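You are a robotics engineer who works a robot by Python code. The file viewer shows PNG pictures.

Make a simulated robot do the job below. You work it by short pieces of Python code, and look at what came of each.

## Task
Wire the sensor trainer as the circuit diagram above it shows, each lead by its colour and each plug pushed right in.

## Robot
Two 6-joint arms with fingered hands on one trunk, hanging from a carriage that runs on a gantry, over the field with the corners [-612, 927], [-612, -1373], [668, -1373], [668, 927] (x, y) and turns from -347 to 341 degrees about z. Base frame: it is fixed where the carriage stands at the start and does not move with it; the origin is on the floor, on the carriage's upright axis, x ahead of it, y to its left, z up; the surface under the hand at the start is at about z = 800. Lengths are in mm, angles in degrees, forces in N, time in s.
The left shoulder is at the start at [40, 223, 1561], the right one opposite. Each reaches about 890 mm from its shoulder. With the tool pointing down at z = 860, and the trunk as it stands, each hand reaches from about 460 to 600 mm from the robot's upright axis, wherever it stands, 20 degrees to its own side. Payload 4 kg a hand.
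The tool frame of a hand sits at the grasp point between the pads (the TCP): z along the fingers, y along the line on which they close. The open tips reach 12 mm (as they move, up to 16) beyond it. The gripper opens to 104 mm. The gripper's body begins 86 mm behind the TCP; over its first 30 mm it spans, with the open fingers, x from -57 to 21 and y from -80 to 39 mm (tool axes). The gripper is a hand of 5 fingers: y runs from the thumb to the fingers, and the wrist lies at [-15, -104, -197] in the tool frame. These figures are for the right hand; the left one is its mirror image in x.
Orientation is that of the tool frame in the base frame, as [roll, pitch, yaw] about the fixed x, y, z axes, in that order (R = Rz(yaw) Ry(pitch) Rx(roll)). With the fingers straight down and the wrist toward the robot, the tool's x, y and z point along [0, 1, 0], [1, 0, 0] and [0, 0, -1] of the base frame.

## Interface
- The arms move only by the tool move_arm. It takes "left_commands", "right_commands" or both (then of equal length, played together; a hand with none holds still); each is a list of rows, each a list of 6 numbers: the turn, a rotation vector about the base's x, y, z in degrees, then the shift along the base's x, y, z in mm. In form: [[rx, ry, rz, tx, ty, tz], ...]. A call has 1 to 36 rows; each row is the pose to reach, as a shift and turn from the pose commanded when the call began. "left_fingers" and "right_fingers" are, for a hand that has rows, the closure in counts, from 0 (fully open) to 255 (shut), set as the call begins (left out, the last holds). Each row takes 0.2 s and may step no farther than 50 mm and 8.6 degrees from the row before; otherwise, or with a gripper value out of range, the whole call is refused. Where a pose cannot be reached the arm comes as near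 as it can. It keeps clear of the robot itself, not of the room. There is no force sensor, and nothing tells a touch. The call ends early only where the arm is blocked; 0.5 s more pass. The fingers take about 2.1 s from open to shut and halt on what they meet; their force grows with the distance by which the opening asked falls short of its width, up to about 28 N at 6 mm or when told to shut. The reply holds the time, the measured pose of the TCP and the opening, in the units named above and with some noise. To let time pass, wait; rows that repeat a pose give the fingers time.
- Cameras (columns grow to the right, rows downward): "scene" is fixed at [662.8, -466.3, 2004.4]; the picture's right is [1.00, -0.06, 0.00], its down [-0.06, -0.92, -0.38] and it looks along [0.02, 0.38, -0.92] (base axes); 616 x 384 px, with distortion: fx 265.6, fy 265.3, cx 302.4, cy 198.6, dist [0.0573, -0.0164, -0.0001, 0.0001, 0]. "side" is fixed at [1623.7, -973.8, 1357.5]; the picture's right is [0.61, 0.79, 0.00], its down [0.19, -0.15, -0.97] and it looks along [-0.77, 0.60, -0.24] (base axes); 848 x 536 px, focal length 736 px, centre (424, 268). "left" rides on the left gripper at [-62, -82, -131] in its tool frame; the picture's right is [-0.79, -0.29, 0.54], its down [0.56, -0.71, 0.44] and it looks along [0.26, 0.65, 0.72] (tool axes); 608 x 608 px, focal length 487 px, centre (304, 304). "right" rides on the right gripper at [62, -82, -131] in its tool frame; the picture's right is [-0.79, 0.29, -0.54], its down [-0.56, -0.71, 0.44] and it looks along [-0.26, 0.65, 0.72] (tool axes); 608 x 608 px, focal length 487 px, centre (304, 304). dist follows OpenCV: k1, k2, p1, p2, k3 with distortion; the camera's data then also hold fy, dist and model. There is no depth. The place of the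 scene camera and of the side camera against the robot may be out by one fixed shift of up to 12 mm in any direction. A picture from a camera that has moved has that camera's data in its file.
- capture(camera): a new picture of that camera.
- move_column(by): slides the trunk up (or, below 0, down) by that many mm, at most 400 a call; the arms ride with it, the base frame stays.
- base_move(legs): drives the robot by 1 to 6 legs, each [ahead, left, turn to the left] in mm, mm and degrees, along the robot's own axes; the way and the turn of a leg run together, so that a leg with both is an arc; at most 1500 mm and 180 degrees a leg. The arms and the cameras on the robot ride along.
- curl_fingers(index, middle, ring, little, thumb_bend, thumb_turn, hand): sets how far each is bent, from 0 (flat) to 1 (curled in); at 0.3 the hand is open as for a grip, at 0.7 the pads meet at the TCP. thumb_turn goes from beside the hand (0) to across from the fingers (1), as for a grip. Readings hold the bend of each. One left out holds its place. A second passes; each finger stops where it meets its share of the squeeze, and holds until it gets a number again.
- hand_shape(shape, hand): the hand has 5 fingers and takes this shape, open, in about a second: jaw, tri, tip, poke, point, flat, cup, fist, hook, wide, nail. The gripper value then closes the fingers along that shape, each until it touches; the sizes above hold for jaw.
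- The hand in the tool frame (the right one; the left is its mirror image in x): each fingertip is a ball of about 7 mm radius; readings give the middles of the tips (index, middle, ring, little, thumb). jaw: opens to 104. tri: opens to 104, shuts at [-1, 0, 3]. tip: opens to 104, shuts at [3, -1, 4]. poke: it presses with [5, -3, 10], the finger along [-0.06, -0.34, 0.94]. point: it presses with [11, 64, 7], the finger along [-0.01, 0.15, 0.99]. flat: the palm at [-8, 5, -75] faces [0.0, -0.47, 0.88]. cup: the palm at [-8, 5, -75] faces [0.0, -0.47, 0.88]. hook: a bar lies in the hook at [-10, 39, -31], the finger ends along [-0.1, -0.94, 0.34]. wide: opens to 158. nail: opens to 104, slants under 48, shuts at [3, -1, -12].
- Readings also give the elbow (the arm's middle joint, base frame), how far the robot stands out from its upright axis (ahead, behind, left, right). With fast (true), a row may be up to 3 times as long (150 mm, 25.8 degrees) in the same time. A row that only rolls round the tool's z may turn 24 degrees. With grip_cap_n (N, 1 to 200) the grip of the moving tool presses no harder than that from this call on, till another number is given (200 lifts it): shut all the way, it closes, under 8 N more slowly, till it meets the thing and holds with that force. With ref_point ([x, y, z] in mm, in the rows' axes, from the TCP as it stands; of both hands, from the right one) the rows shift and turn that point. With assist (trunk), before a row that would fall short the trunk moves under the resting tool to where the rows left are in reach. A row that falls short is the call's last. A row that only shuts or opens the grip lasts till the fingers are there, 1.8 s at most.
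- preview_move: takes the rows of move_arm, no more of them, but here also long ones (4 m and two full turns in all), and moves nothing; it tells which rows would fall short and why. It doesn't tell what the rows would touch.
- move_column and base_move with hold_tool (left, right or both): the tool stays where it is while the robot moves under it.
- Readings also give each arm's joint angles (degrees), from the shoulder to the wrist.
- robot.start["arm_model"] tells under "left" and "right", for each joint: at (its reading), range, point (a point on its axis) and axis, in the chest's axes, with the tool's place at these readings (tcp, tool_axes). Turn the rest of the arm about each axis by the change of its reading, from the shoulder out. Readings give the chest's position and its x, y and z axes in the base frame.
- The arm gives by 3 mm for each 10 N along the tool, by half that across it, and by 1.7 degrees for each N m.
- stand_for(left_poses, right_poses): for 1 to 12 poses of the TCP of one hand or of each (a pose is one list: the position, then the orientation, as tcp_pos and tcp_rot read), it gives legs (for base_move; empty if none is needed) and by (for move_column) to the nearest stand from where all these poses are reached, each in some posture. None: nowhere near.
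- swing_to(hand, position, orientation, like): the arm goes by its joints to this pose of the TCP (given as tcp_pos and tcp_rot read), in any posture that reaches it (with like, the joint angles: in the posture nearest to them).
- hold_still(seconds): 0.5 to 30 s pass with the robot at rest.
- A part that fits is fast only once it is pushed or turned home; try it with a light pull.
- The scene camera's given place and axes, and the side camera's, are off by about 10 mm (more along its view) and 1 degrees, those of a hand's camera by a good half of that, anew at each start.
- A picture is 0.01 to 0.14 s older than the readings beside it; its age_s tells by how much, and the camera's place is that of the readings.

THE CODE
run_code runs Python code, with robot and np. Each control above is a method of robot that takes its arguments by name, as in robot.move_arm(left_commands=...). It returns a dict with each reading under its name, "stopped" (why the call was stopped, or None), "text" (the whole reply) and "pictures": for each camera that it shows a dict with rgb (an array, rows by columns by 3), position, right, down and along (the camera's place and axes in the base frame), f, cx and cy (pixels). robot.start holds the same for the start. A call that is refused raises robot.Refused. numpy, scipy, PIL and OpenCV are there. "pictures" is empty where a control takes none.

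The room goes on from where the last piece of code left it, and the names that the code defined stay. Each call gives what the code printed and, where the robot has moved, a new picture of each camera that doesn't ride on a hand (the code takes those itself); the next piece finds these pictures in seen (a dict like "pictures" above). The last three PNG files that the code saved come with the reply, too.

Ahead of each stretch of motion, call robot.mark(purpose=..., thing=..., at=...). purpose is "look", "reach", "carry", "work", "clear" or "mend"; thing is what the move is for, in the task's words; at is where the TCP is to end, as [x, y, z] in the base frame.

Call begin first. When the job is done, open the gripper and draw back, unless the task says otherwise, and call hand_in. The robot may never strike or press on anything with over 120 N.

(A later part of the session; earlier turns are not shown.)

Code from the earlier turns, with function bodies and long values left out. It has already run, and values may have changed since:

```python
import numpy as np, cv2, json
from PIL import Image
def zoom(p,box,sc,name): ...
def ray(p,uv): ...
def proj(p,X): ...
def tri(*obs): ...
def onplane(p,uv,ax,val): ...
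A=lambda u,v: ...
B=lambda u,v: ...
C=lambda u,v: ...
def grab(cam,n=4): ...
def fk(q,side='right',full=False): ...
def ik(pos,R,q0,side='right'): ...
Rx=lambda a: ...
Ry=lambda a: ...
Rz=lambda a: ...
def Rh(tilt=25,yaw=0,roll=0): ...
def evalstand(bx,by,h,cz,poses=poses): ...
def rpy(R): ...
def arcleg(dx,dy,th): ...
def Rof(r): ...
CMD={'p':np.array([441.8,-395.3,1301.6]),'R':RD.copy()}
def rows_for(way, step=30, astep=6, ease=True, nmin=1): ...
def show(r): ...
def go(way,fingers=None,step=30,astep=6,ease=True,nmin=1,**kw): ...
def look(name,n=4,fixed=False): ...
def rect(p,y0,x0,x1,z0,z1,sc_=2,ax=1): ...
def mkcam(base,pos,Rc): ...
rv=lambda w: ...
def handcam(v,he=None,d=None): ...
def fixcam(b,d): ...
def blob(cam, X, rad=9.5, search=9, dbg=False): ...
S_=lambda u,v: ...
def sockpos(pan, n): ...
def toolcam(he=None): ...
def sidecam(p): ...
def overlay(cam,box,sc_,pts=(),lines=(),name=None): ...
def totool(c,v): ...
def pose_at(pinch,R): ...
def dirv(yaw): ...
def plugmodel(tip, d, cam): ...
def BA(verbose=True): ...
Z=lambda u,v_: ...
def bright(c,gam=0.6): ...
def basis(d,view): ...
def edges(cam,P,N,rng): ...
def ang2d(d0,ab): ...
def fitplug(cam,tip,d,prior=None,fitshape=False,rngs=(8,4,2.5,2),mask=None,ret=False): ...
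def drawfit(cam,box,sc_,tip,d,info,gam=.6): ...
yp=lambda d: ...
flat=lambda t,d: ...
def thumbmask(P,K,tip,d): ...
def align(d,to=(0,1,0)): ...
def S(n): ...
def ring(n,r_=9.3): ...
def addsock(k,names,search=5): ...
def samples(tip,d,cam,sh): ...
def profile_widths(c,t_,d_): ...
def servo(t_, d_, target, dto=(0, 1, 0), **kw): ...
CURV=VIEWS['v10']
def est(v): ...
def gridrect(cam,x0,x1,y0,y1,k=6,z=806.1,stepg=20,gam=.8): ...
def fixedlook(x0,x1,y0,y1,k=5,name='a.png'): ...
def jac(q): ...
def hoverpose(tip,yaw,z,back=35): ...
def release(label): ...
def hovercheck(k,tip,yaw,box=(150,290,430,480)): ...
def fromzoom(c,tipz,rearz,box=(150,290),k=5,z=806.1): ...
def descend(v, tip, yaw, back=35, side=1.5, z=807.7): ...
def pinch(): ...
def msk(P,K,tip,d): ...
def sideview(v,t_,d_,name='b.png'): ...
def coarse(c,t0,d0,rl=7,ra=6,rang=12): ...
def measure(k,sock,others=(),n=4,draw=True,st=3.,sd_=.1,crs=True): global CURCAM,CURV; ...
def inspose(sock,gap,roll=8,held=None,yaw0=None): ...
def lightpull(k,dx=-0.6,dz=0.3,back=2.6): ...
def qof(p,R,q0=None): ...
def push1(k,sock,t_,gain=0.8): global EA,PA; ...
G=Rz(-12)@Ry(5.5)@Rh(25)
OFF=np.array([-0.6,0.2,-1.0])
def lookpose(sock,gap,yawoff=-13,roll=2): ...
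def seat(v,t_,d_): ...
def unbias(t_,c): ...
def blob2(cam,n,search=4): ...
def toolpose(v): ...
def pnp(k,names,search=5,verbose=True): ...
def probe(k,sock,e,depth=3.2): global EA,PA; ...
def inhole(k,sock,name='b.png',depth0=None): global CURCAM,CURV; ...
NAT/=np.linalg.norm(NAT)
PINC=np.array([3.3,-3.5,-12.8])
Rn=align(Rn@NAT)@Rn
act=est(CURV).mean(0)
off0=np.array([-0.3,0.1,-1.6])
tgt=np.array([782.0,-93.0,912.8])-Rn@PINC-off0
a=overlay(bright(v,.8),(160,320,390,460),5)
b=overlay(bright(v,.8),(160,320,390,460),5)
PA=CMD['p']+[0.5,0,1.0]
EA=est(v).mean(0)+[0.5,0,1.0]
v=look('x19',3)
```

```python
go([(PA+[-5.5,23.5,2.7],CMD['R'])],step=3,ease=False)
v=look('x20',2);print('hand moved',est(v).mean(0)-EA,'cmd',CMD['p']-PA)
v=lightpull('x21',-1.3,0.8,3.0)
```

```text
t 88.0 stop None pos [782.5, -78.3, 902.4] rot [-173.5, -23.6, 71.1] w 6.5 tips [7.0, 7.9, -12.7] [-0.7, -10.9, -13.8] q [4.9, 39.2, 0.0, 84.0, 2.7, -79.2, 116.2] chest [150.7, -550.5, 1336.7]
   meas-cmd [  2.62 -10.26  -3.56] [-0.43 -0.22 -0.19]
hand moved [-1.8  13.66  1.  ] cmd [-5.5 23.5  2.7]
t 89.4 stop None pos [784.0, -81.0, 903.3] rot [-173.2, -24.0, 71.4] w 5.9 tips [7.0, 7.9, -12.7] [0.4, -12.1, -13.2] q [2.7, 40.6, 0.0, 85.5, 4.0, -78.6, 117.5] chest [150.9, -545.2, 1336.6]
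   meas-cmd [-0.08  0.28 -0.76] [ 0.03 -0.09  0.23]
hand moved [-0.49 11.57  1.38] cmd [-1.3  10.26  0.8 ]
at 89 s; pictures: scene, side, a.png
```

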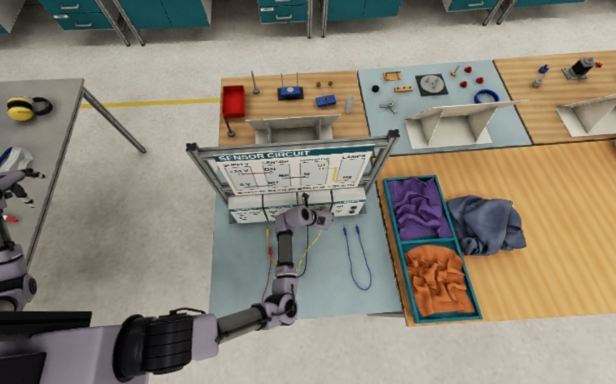

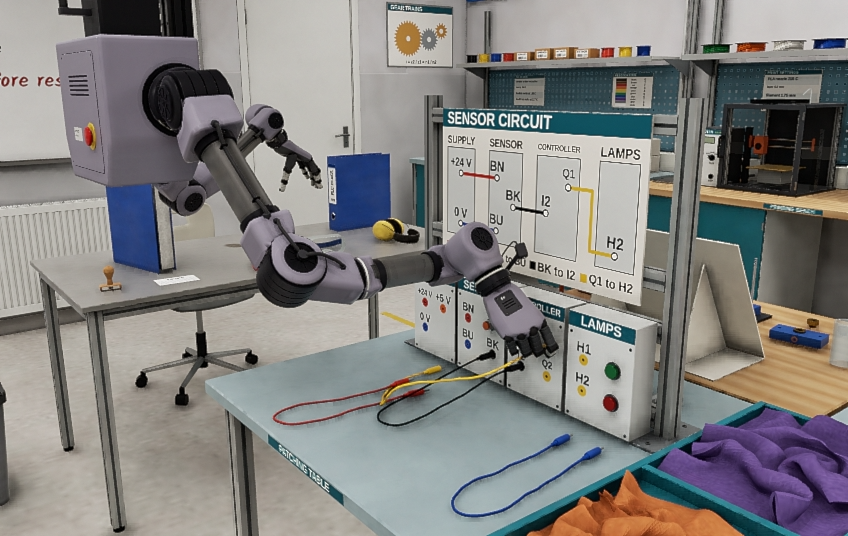

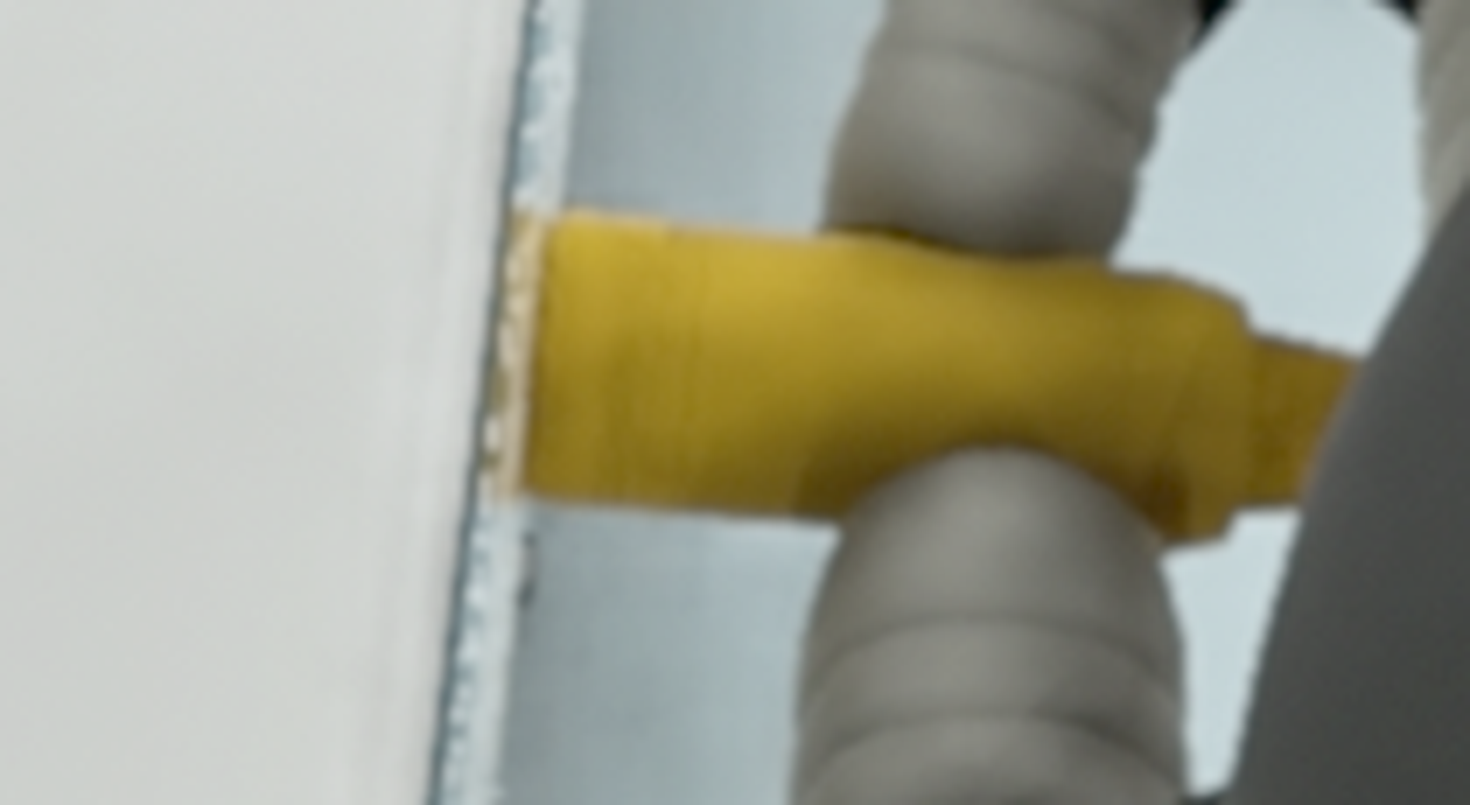

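```python
a,b=fixedlook(440,660,-340,-70,3.8)
zoom(a,(340,345,530,440),9,'b.png')
zoom(b,(240,220,330,325),10,'c.png')
```

```text
at 89 s; pictures: a.png, b.png, c.png
```

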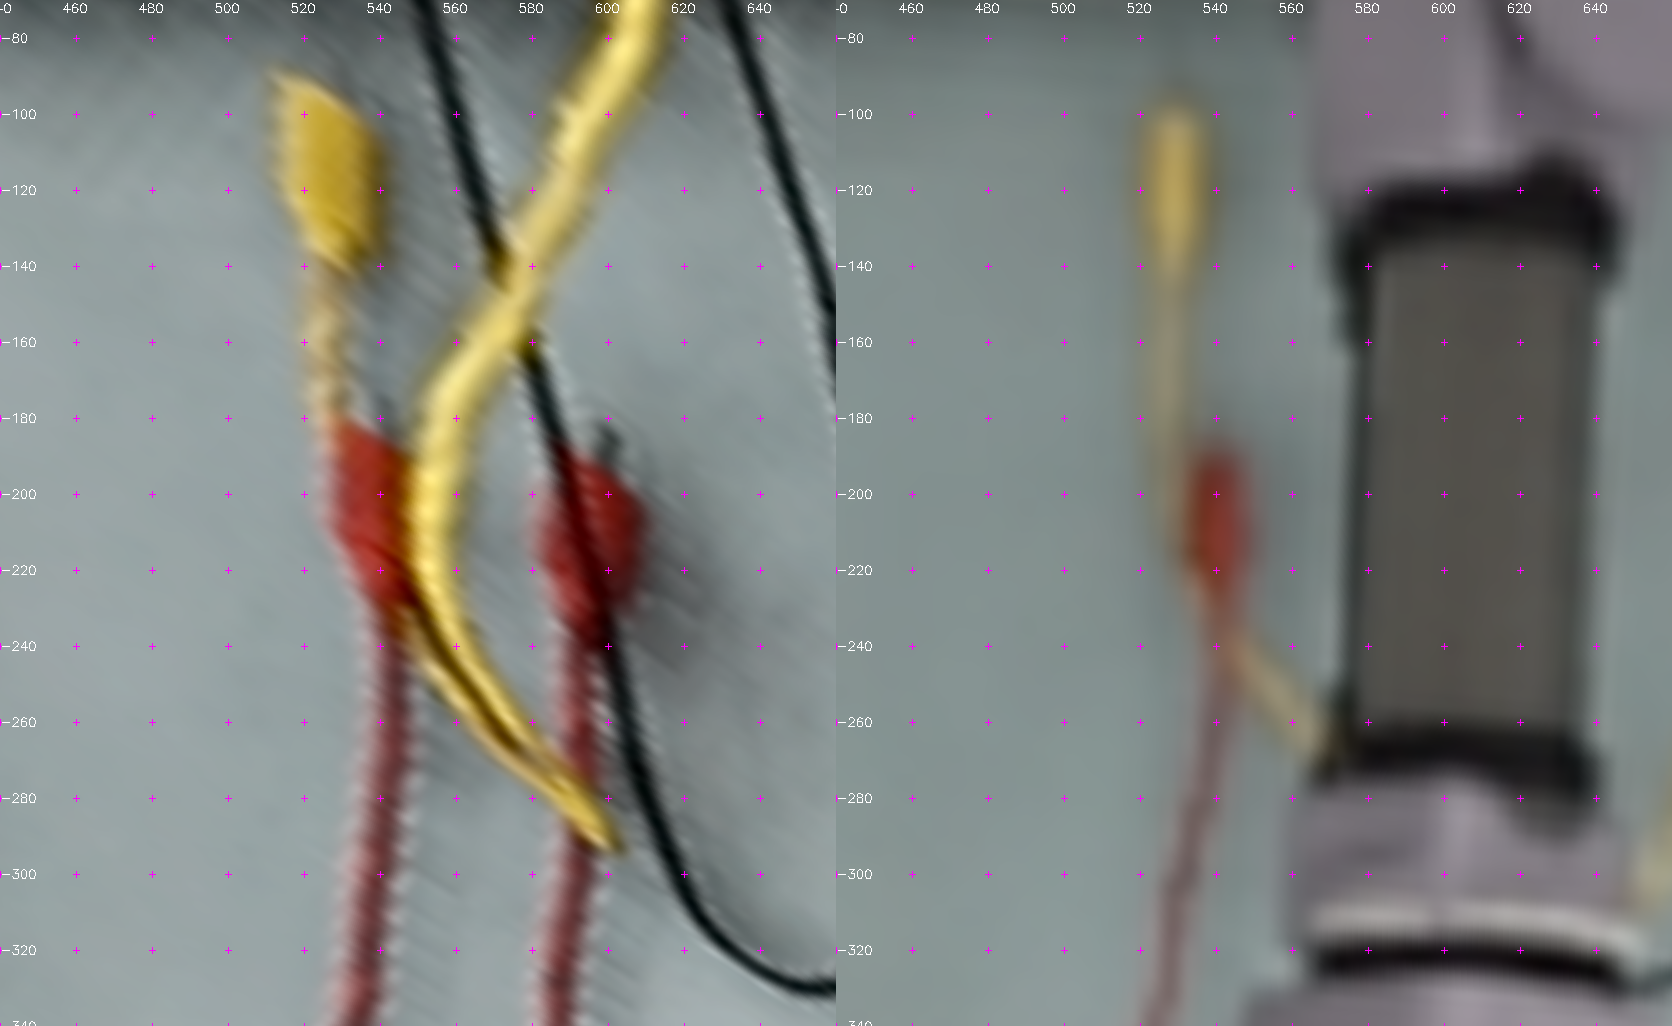

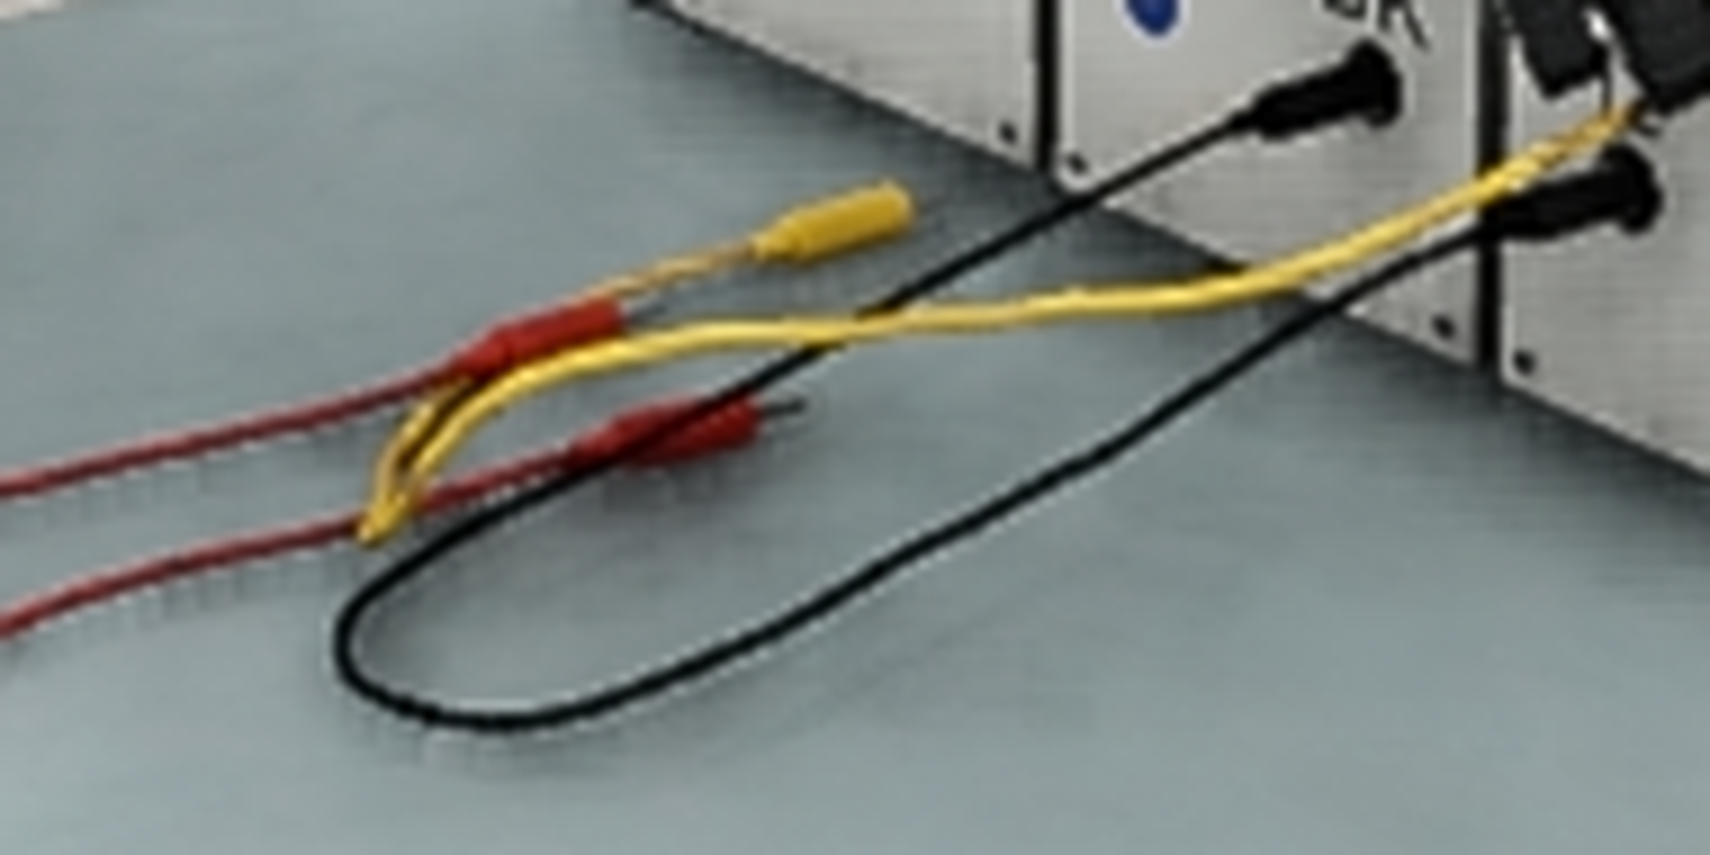

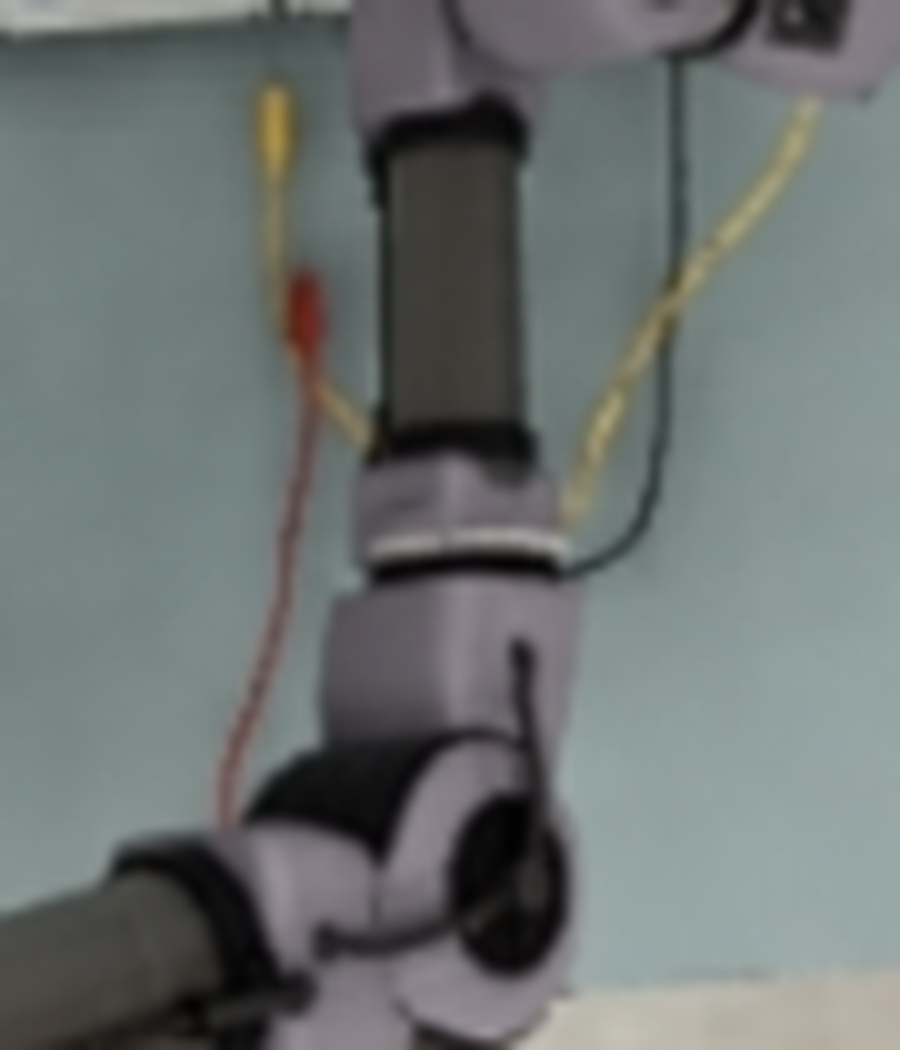

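```python
a,b=fixedlook(380,1000,-520,-40,k=1.6)
Image.fromarray(a['rgb']).resize((1696,1072),Image.LANCZOS).save('b.png')
```

```text
at 89 s; pictures: a.png, b.png
```

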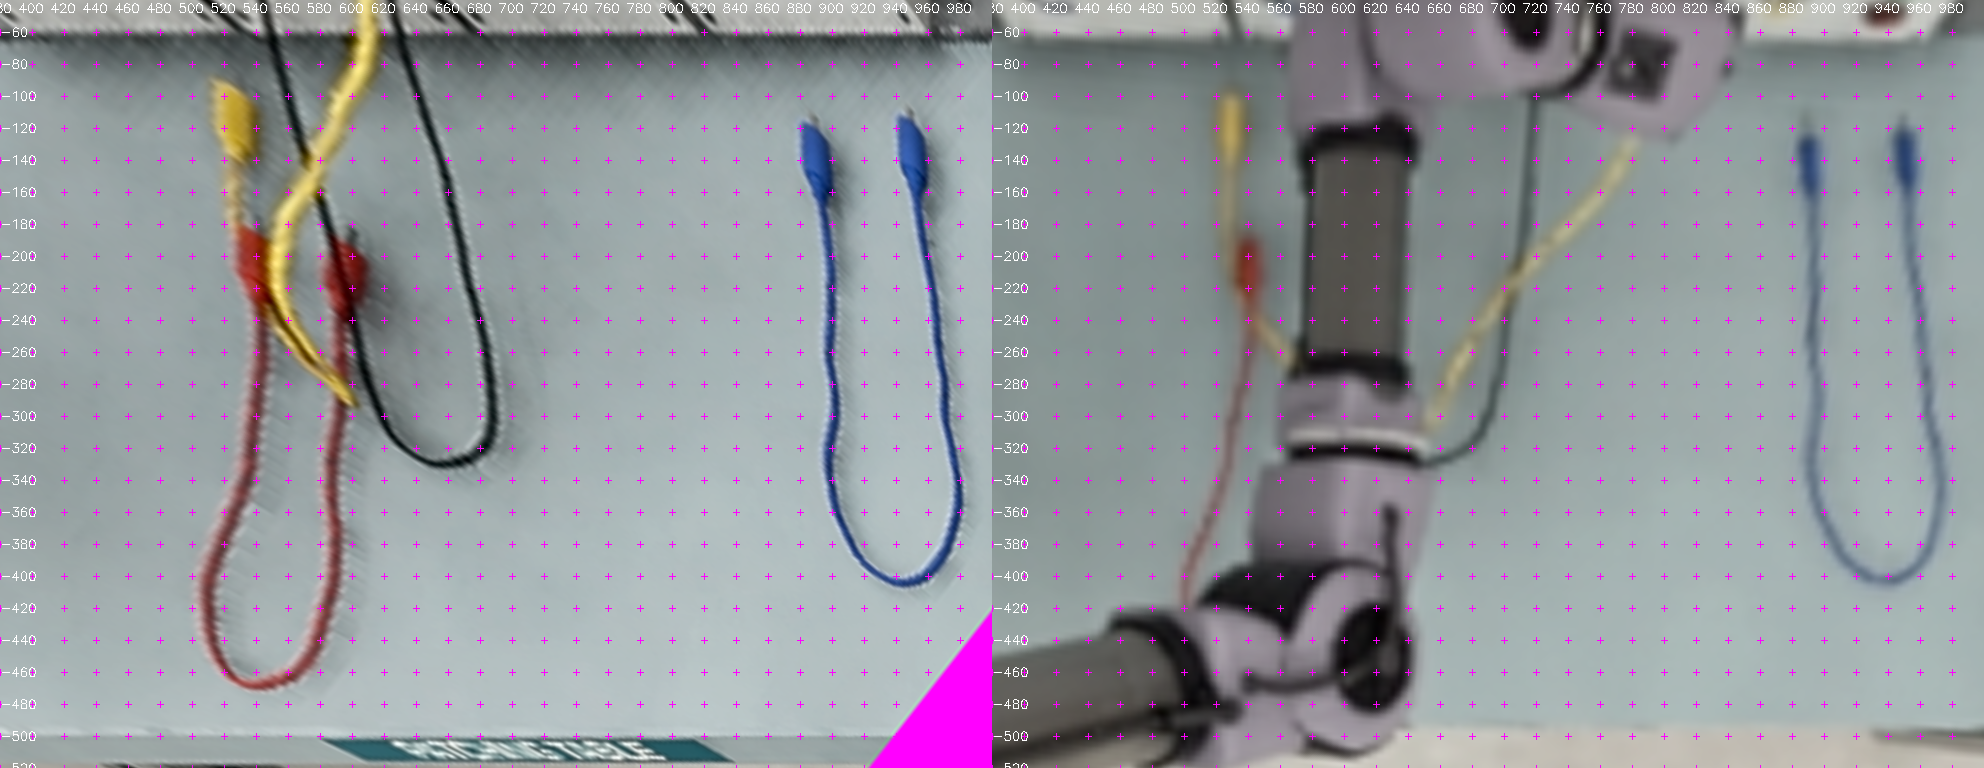

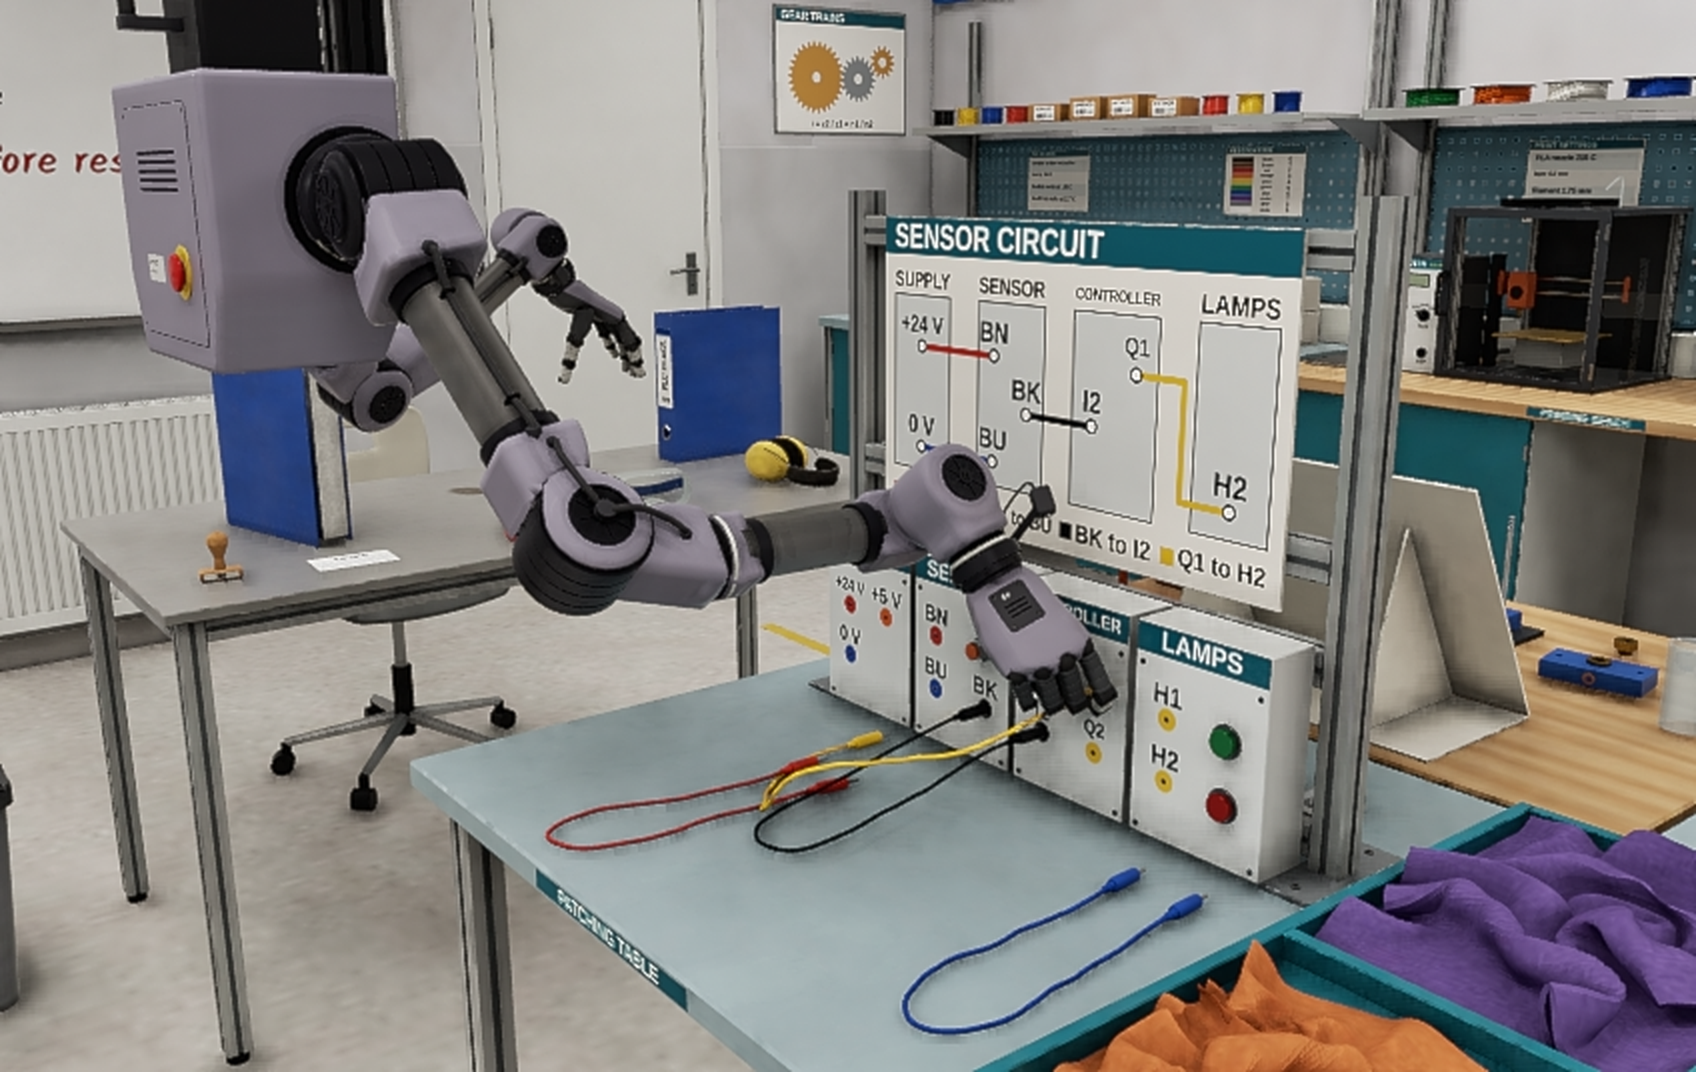

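```python
print('table corner',onplane(a,(412/2,765/2),2,800),onplane(a,(825/2,660/2),2,800))
tipr1=np.array([540.5,-176,806.1]);yr1=1
hp=hoverpose(tipr1,yr1,832)
print(qof(*hp))
release('yellow lead, plug in Q1')
p0=CMD['p'].copy();R0=CMD['R'].copy()
go([(p0+[0,-14,16],R0),(p0+[-10,-36,40],R0)],step=20,ease=False)
robot.mark(purpose='reach',thing='red lead, plug lying on the yellow lead',at=[float(x) for x in hp[0]])
go([(np.array([690,-170,950.]),R0),(np.array([575,-205,925.]),hp[1]),(hp[0]+[0,0,35],hp[1]),hp],step=36)
v,c=hovercheck('r1h',tipr1,yr1)
Image.fromarray(bright(v)['rgb']).resize((1216,1216),Image.LANCZOS).save('b.png')
```

```text
table corner [ 291.59 -493.3   800.  ] [286.28  12.44 800.  ]
(array([-21.,   4.,   0., 110., -34., -77., 118.]), np.float64(0.0))
t 91.8 stop None pos [782.4, -80.8, 903.4] rot [-173.3, -24.0, 71.4] w 28.5 tips [8.1, 20.9, -10.9] [1.1, -22.1, -12.5] q [3.1, 40.5, 0.0, 85.4, 3.8, -78.7, 117.2] chest [151.1, -545.7, 1336.6]
   meas-cmd [-1.68 -0.52 -0.66] [ 0.   -0.18  0.19]
t 92.9 stop None pos [773.0, -117.0, 942.4] rot [-173.3, -24.1, 71.3] w 28.5 tips [8.1, 20.9, -10.9] [1.1, -22.1, -12.5] q [-8.7, 51.4, 0.0, 100.4, 12.7, -84.0, 127.3] chest [151.1, -545.7, 1336.5]
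   meas-cmd [-1.08 -0.72 -1.66] [ 0.1  -0.21  0.09]
t 95.8 stop None pos [540.7, -208.0, 818.4] rot [-174.1, -24.8, 76.4] w 28.5 tips [8.1, 20.9, -10.9] [1.1, -22.1, -12.5] q [-21.0, 3.7, 0.0, 108.9, -34.3, -76.6, 118.2] chest [151.0, -545.7, 1336.6]
   meas-cmd [-0.75  1.77 -1.76] [-0.11 -0.13 -0.11]
est-cmd [-0.66  2.15 -0.75]
at 96 s; pictures: scene, side, a.png, b.png
```

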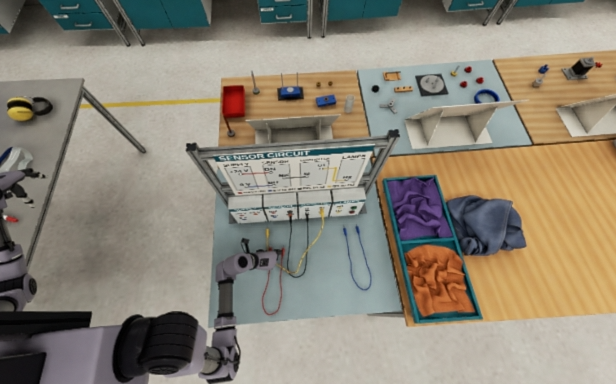

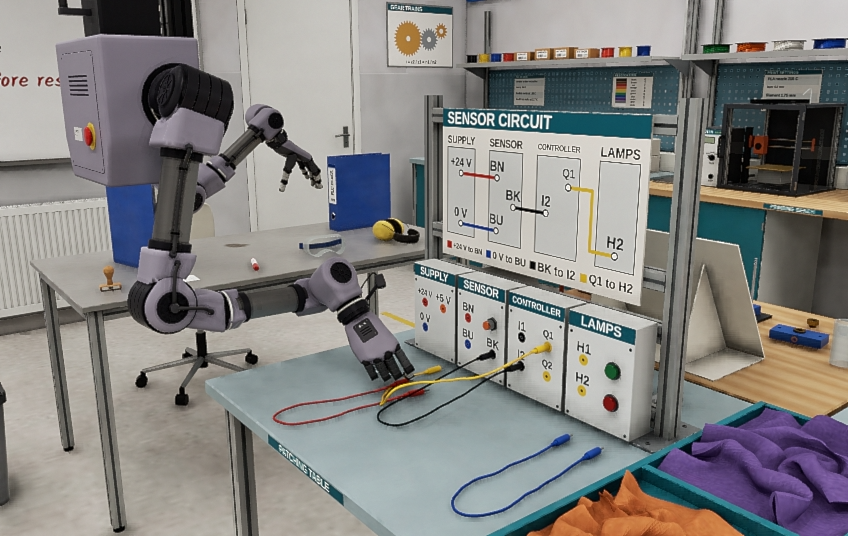

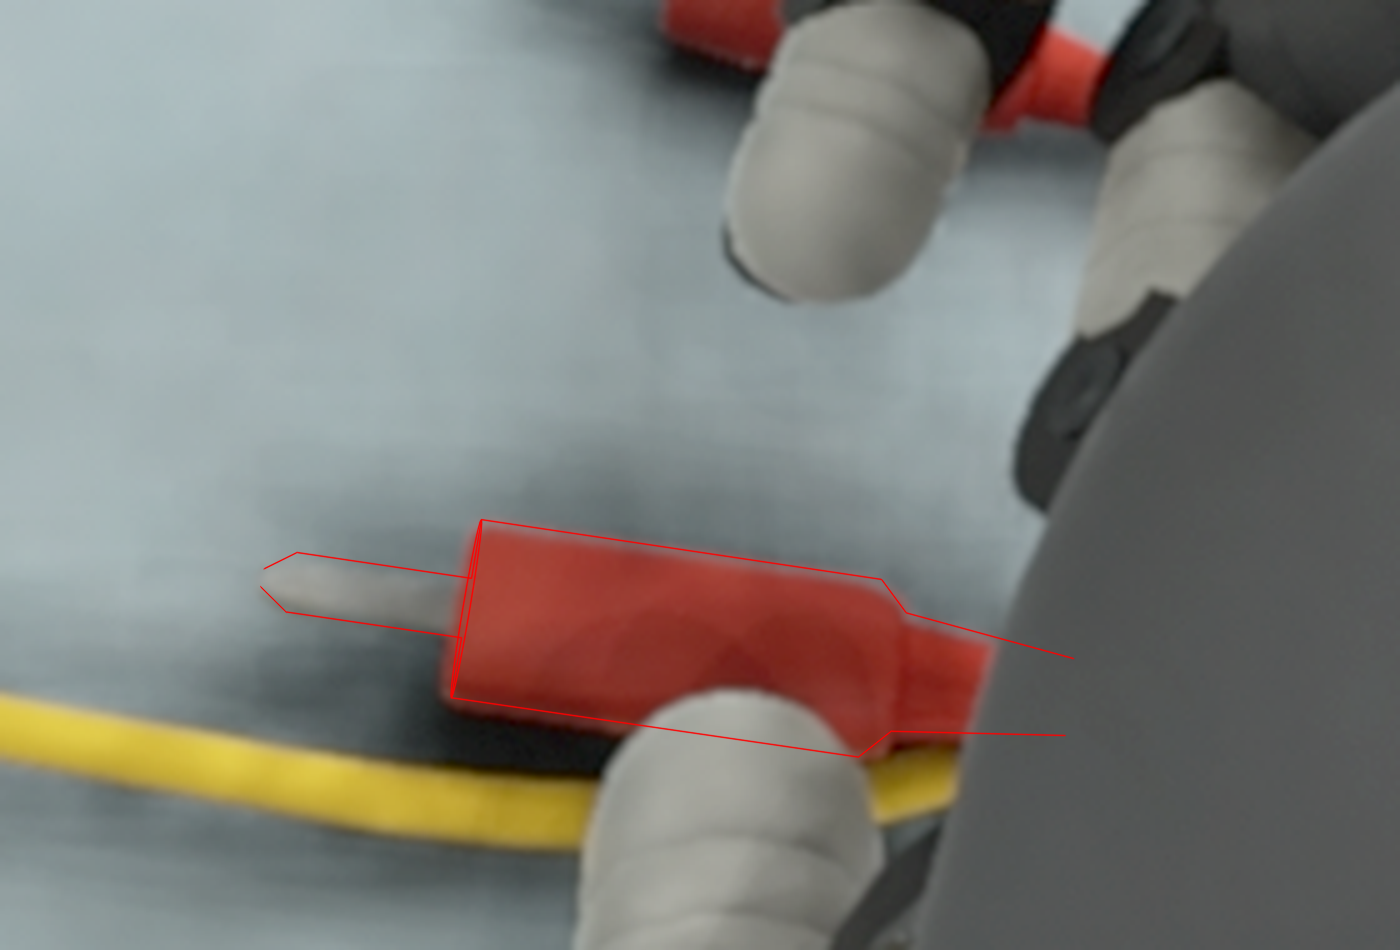

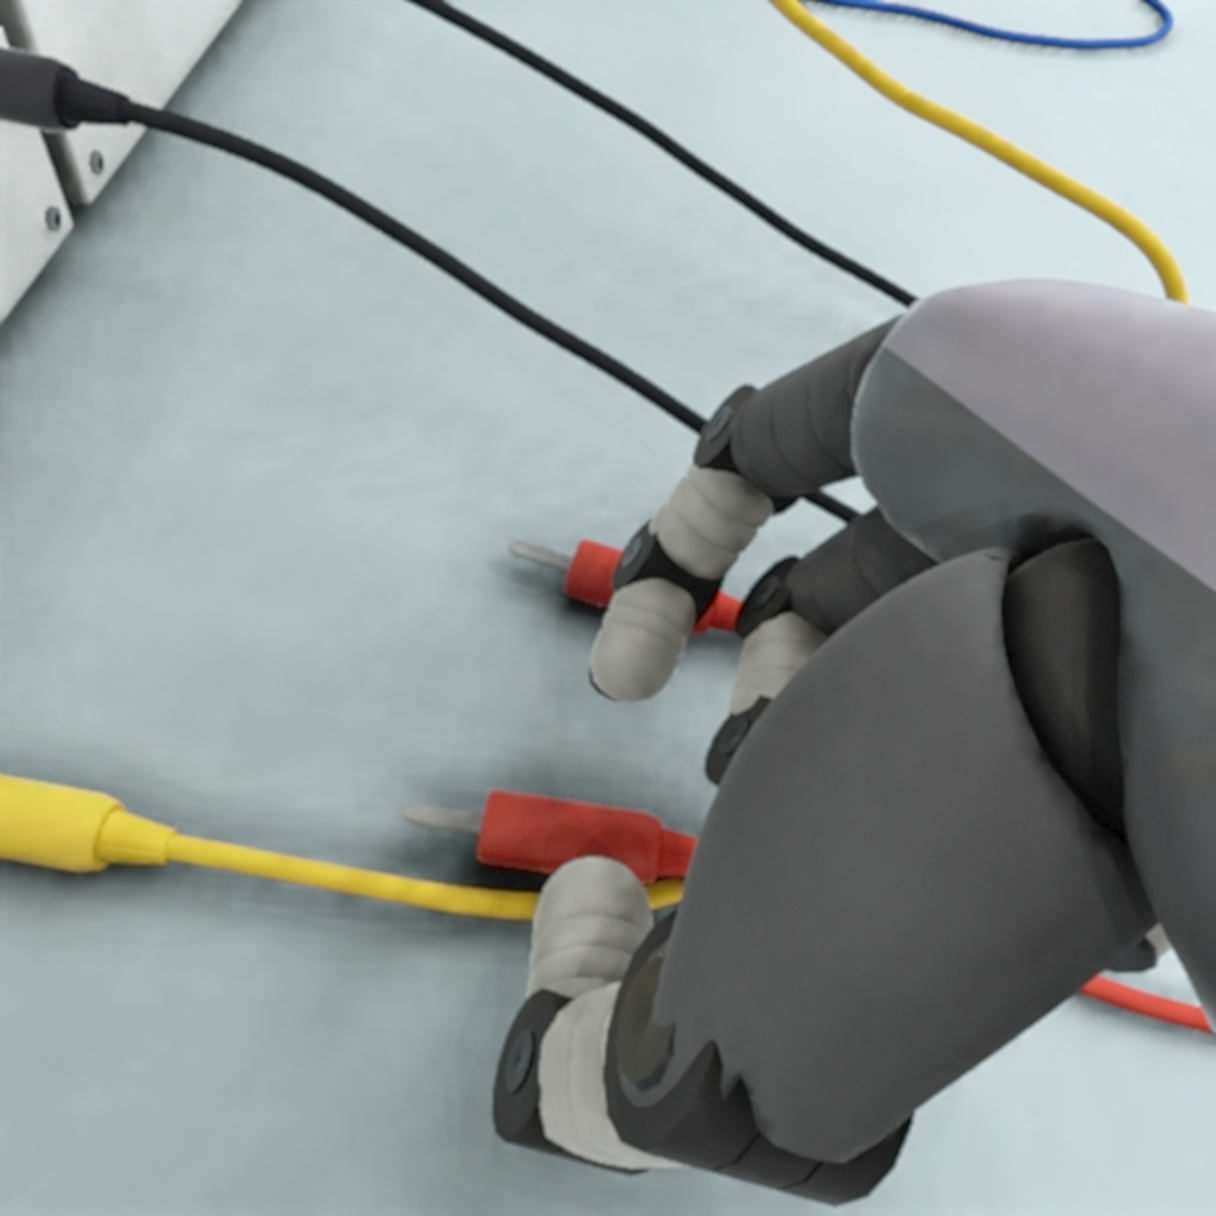

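```python
tipr1,yr1=fromzoom(c,(255,582),(885,672))
for px in [(100,742),(300,783),(450,807),(580,817),(880,797),(940,782)]:
    X=onplane(c,(150+px[0]/5,290+px[1]/5),2,802);print(X, 'lateral',(X-tipr1)@(Rz(yr1)@[1,0,0]),'back',-(X-tipr1)@dirv(yr1))
print('y2',onplane(c,(110/2,830/2),2,806.1),onplane(c,(175/2,848/2),2,804))
print('r2 tip',onplane(c,(510/2,547/2),2,806.1),'r2 neck',onplane(c,(740/2,615/2),2,806.1))
for x,yw in [(405,15),(395,10),(380,10)]:
    print(qof(*pose_at(np.array([x,-215,808.]),Rz(yw)@G)))
```

```text
tip [ 540.12 -175.59  806.1 ] yaw 1.27 len 43.465383856107955
[ 529.01 -167.7   802.  ] lateral -10.933381658398144 back -8.128699907163222
[ 528.44 -181.26  802.  ] lateral -11.805275863006353 back 5.408024397828177
[ 528.46 -191.35  802.  ] lateral -12.015088343584644 back 15.50355440896737
[ 529.18 -200.03  802.  ] lateral -11.481166589063442 back 24.18999700085187
[ 533.82 -220.07  802.  ] lateral -7.2921297600694865 back 44.33170249903125
[ 535.53 -224.12  802.  ] lateral -5.667884760947669 back 48.41768642638126
y2 [ 529.25 -130.66  806.1 ] [ 528.73 -140.86  804.  ]
r2 tip [ 600.25 -183.41  806.1 ] r2 neck [ 593.27 -231.99  806.1 ]
(array([-25., -20.,   0., 105., -53., -57., 106.]), np.float64(0.0))
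(array([-24., -23.,   0., 103., -58., -59., 112.]), np.float64(0.0))
(array([-24., -23.,   0., 102., -58., -58., 112.]), np.float64(10.1))
at 96 s; pictures: none, as the robot has not moved
```

```python
robot.mark(purpose='reach',thing='red lead, plug lying on the yellow lead',at=[542.,-200.,797.])
descend(v,tipr1,yr1,back=29,z=810.5)
pinch()
v2=look('r1g',3);zoom(bright(v2),(150,290,430,480),5,'b.png')
robot.mark(purpose='carry',thing='red plug, off the yellow lead',at=[400.,-210.,796.])
go([(CMD['p']+[0,0,10],CMD['R']),(CMD['p']+[-3,0,26],CMD['R'])],step=9,ease=False,grip_cap_n=7)
v3=look('r1l',3);zoom(bright(v3),(100,270,430,520),4,'a.png')
```

```text
t 97.0 stop None pos [541.9, -202.5, 798.3] rot [-174.1, -25.1, 76.8] w 28.5 tips [8.1, 20.9, -10.9] [1.1, -22.1, -12.5] q [-20.4, 3.9, 0.0, 104.2, -34.8, -72.6, 120.6] chest [150.9, -547.2, 1336.2]
   meas-cmd [-0.69  2.06 -0.1 ] [ 0.18 -0.2   0.02]
t 99.4 stop None pos [542.1, -202.4, 798.7] rot [-174.1, -25.1, 76.8] w 4.1 tips [5.6, 6.0, -11.3] [-0.5, -15.1, -12.7] q [-20.4, 3.9, 0.0, 104.2, -34.8, -72.6, 120.5] chest [151.0, -547.1, 1336.2]
   meas-cmd [-0.49  2.16  0.3 ] [ 0.18 -0.2   0.02]
t 100.5 stop None pos [538.0, -204.3, 825.3] rot [-174.1, -25.1, 76.8] w 3.1 tips [5.9, 4.7, -10.3] [-0.5, -15.1, -12.7] q [-20.8, 3.5, 0.0, 109.6, -34.3, -76.6, 117.6] chest [151.0, -547.2, 1336.2]
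   meas-cmd [-1.59  0.26  0.9 ] [ 0.18 -0.2   0.02]
at 100 s; pictures: scene, side, b.png, a.png
```

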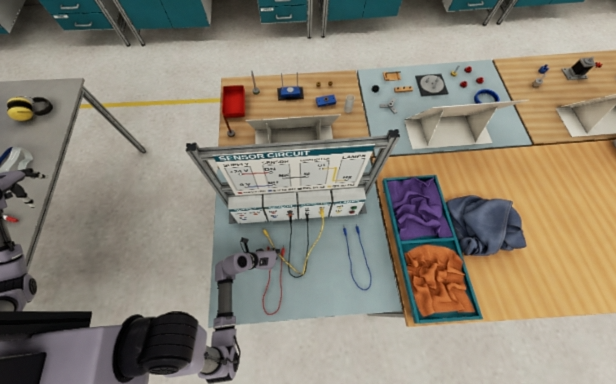

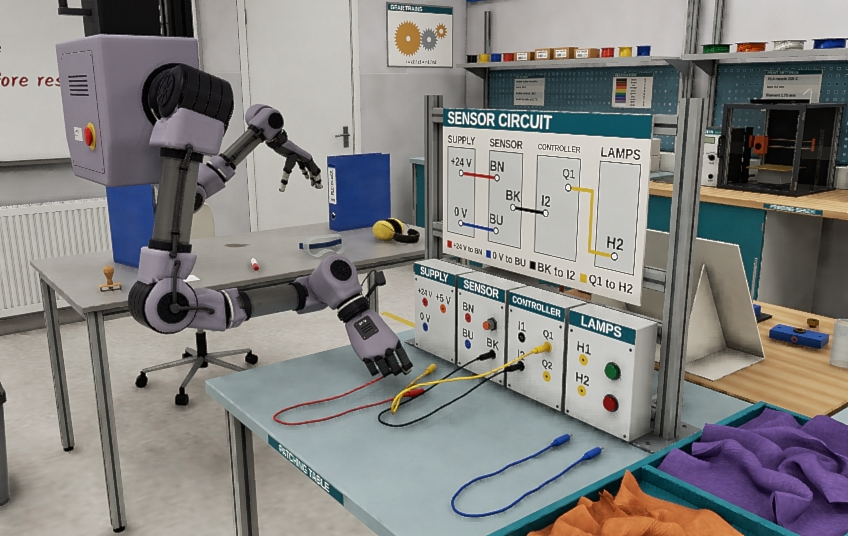

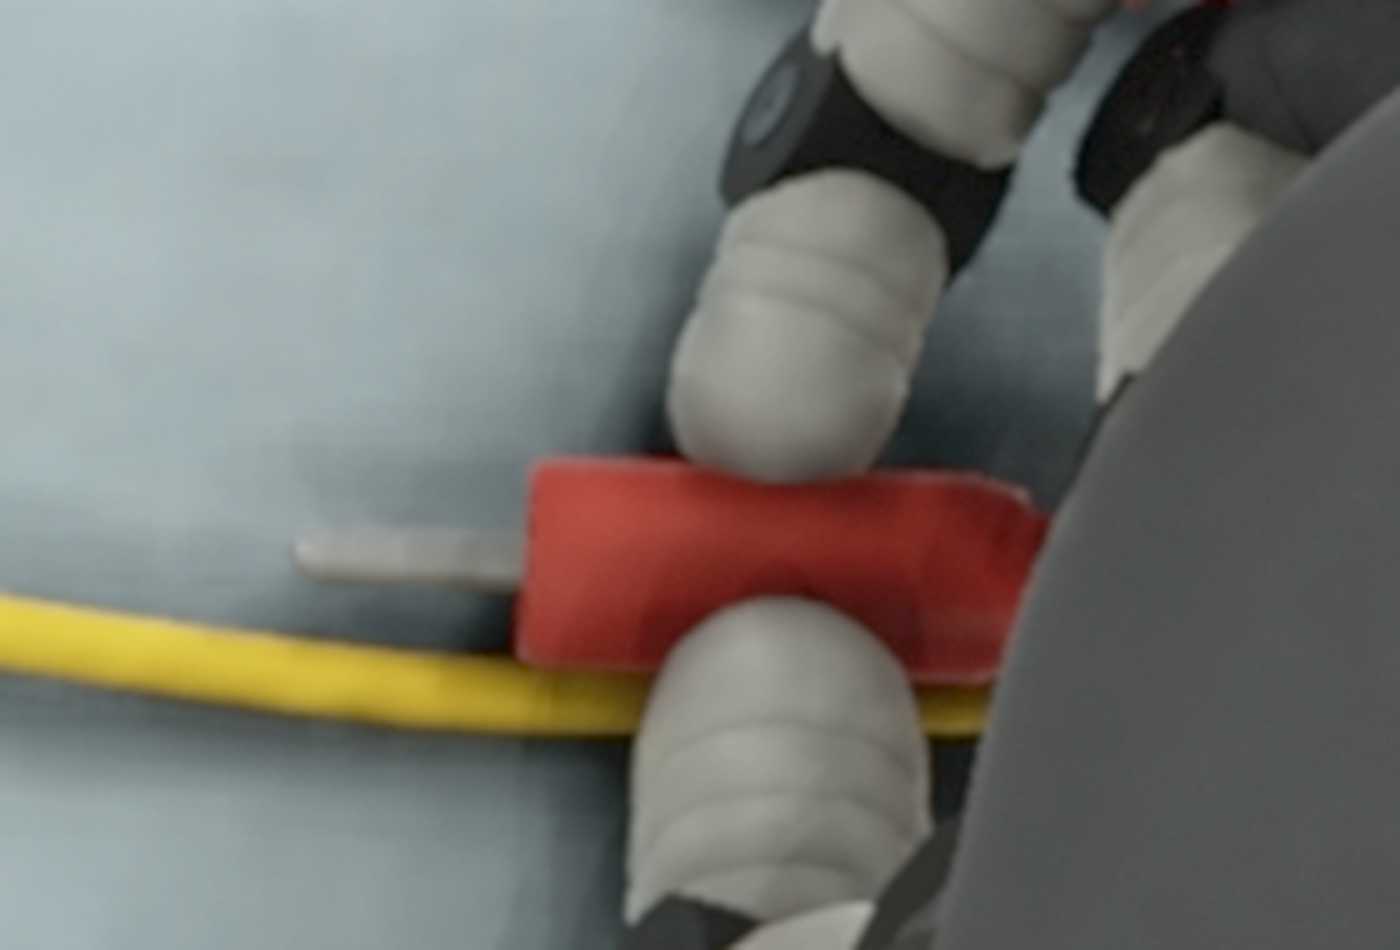

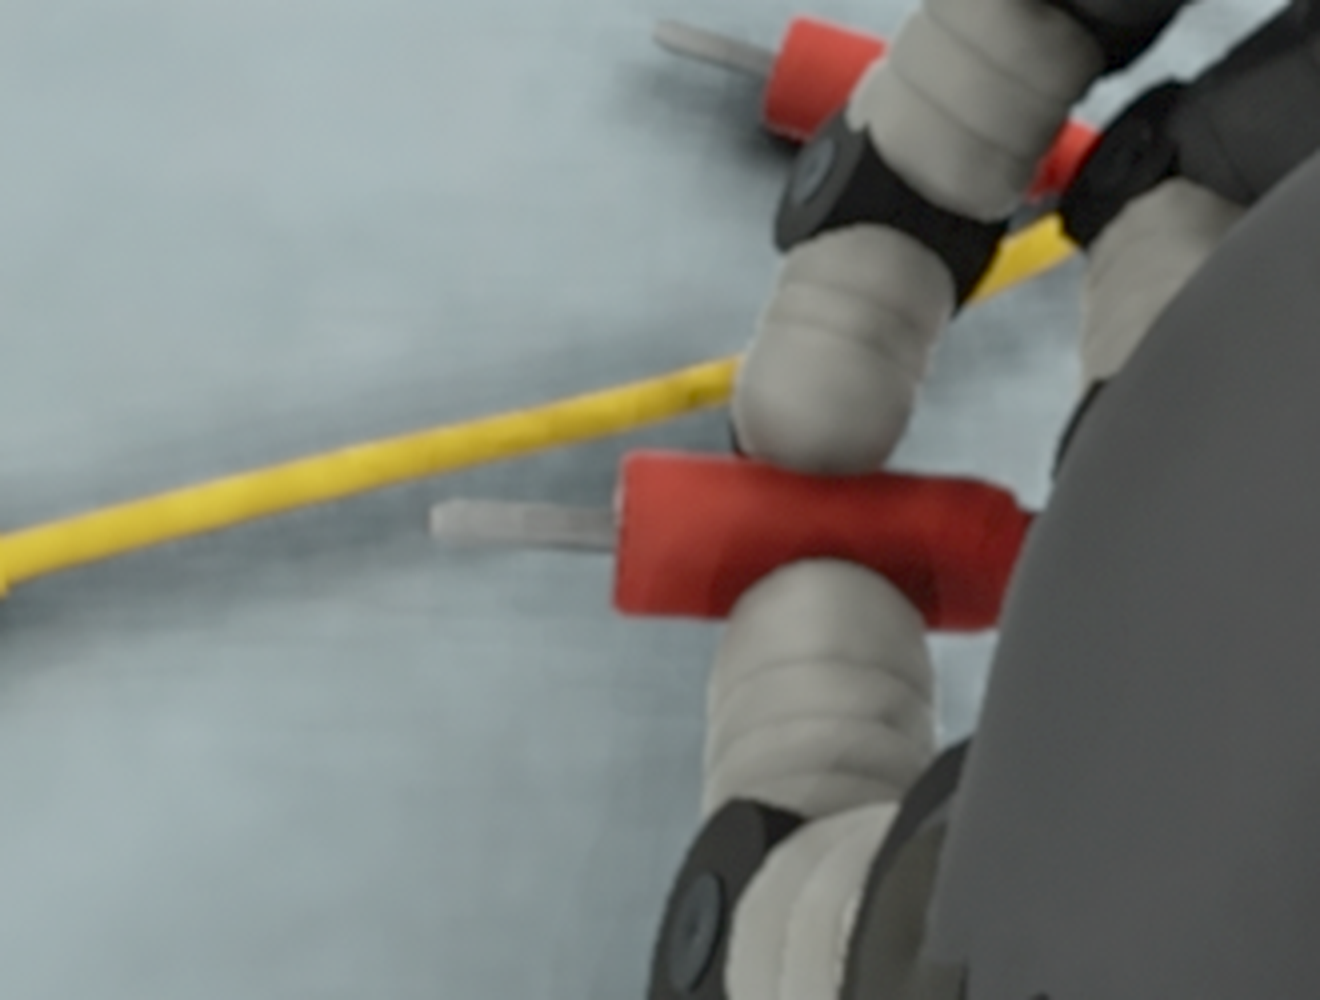

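```python
Rl=Rz(13)@G
pl=pose_at(np.array([403,-212,810.8])-OFF,Rl)
print(qof(*pl),pl[0])
robot.mark(purpose='carry',thing='red plug, off the yellow lead',at=[float(x) for x in pl[0]])
go([(pl[0]+[22,0,18],Rl),(pl[0]+[3,0,7],Rl),pl],step=22)
v3=look('r1d',3);zoom(bright(v3),(100,270,430,520),4,'a.png')
a,b=fixedlook(340,700,-500,-40,k=2.4,name='b.png')
```

```text
(array([-25., -21.,   0., 105., -55., -59., 108.]), np.float64(0.0)) [ 403.04 -210.86  798.96]
t 102.1 stop None pos [463.6, -209.3, 818.2] rot [-173.9, -25.0, 84.8] w 3.1 tips [5.9, 4.7, -10.3] [-0.5, -15.1, -12.7] q [-23.2, -10.8, 0.0, 110.0, -45.0, -67.4, 108.0] chest [151.2, -547.3, 1336.2]
   meas-cmd [60.56  1.56 19.24] [ 0.12  0.02 -3.63]
at 102 s; pictures: scene, side, a.png, b.png
```

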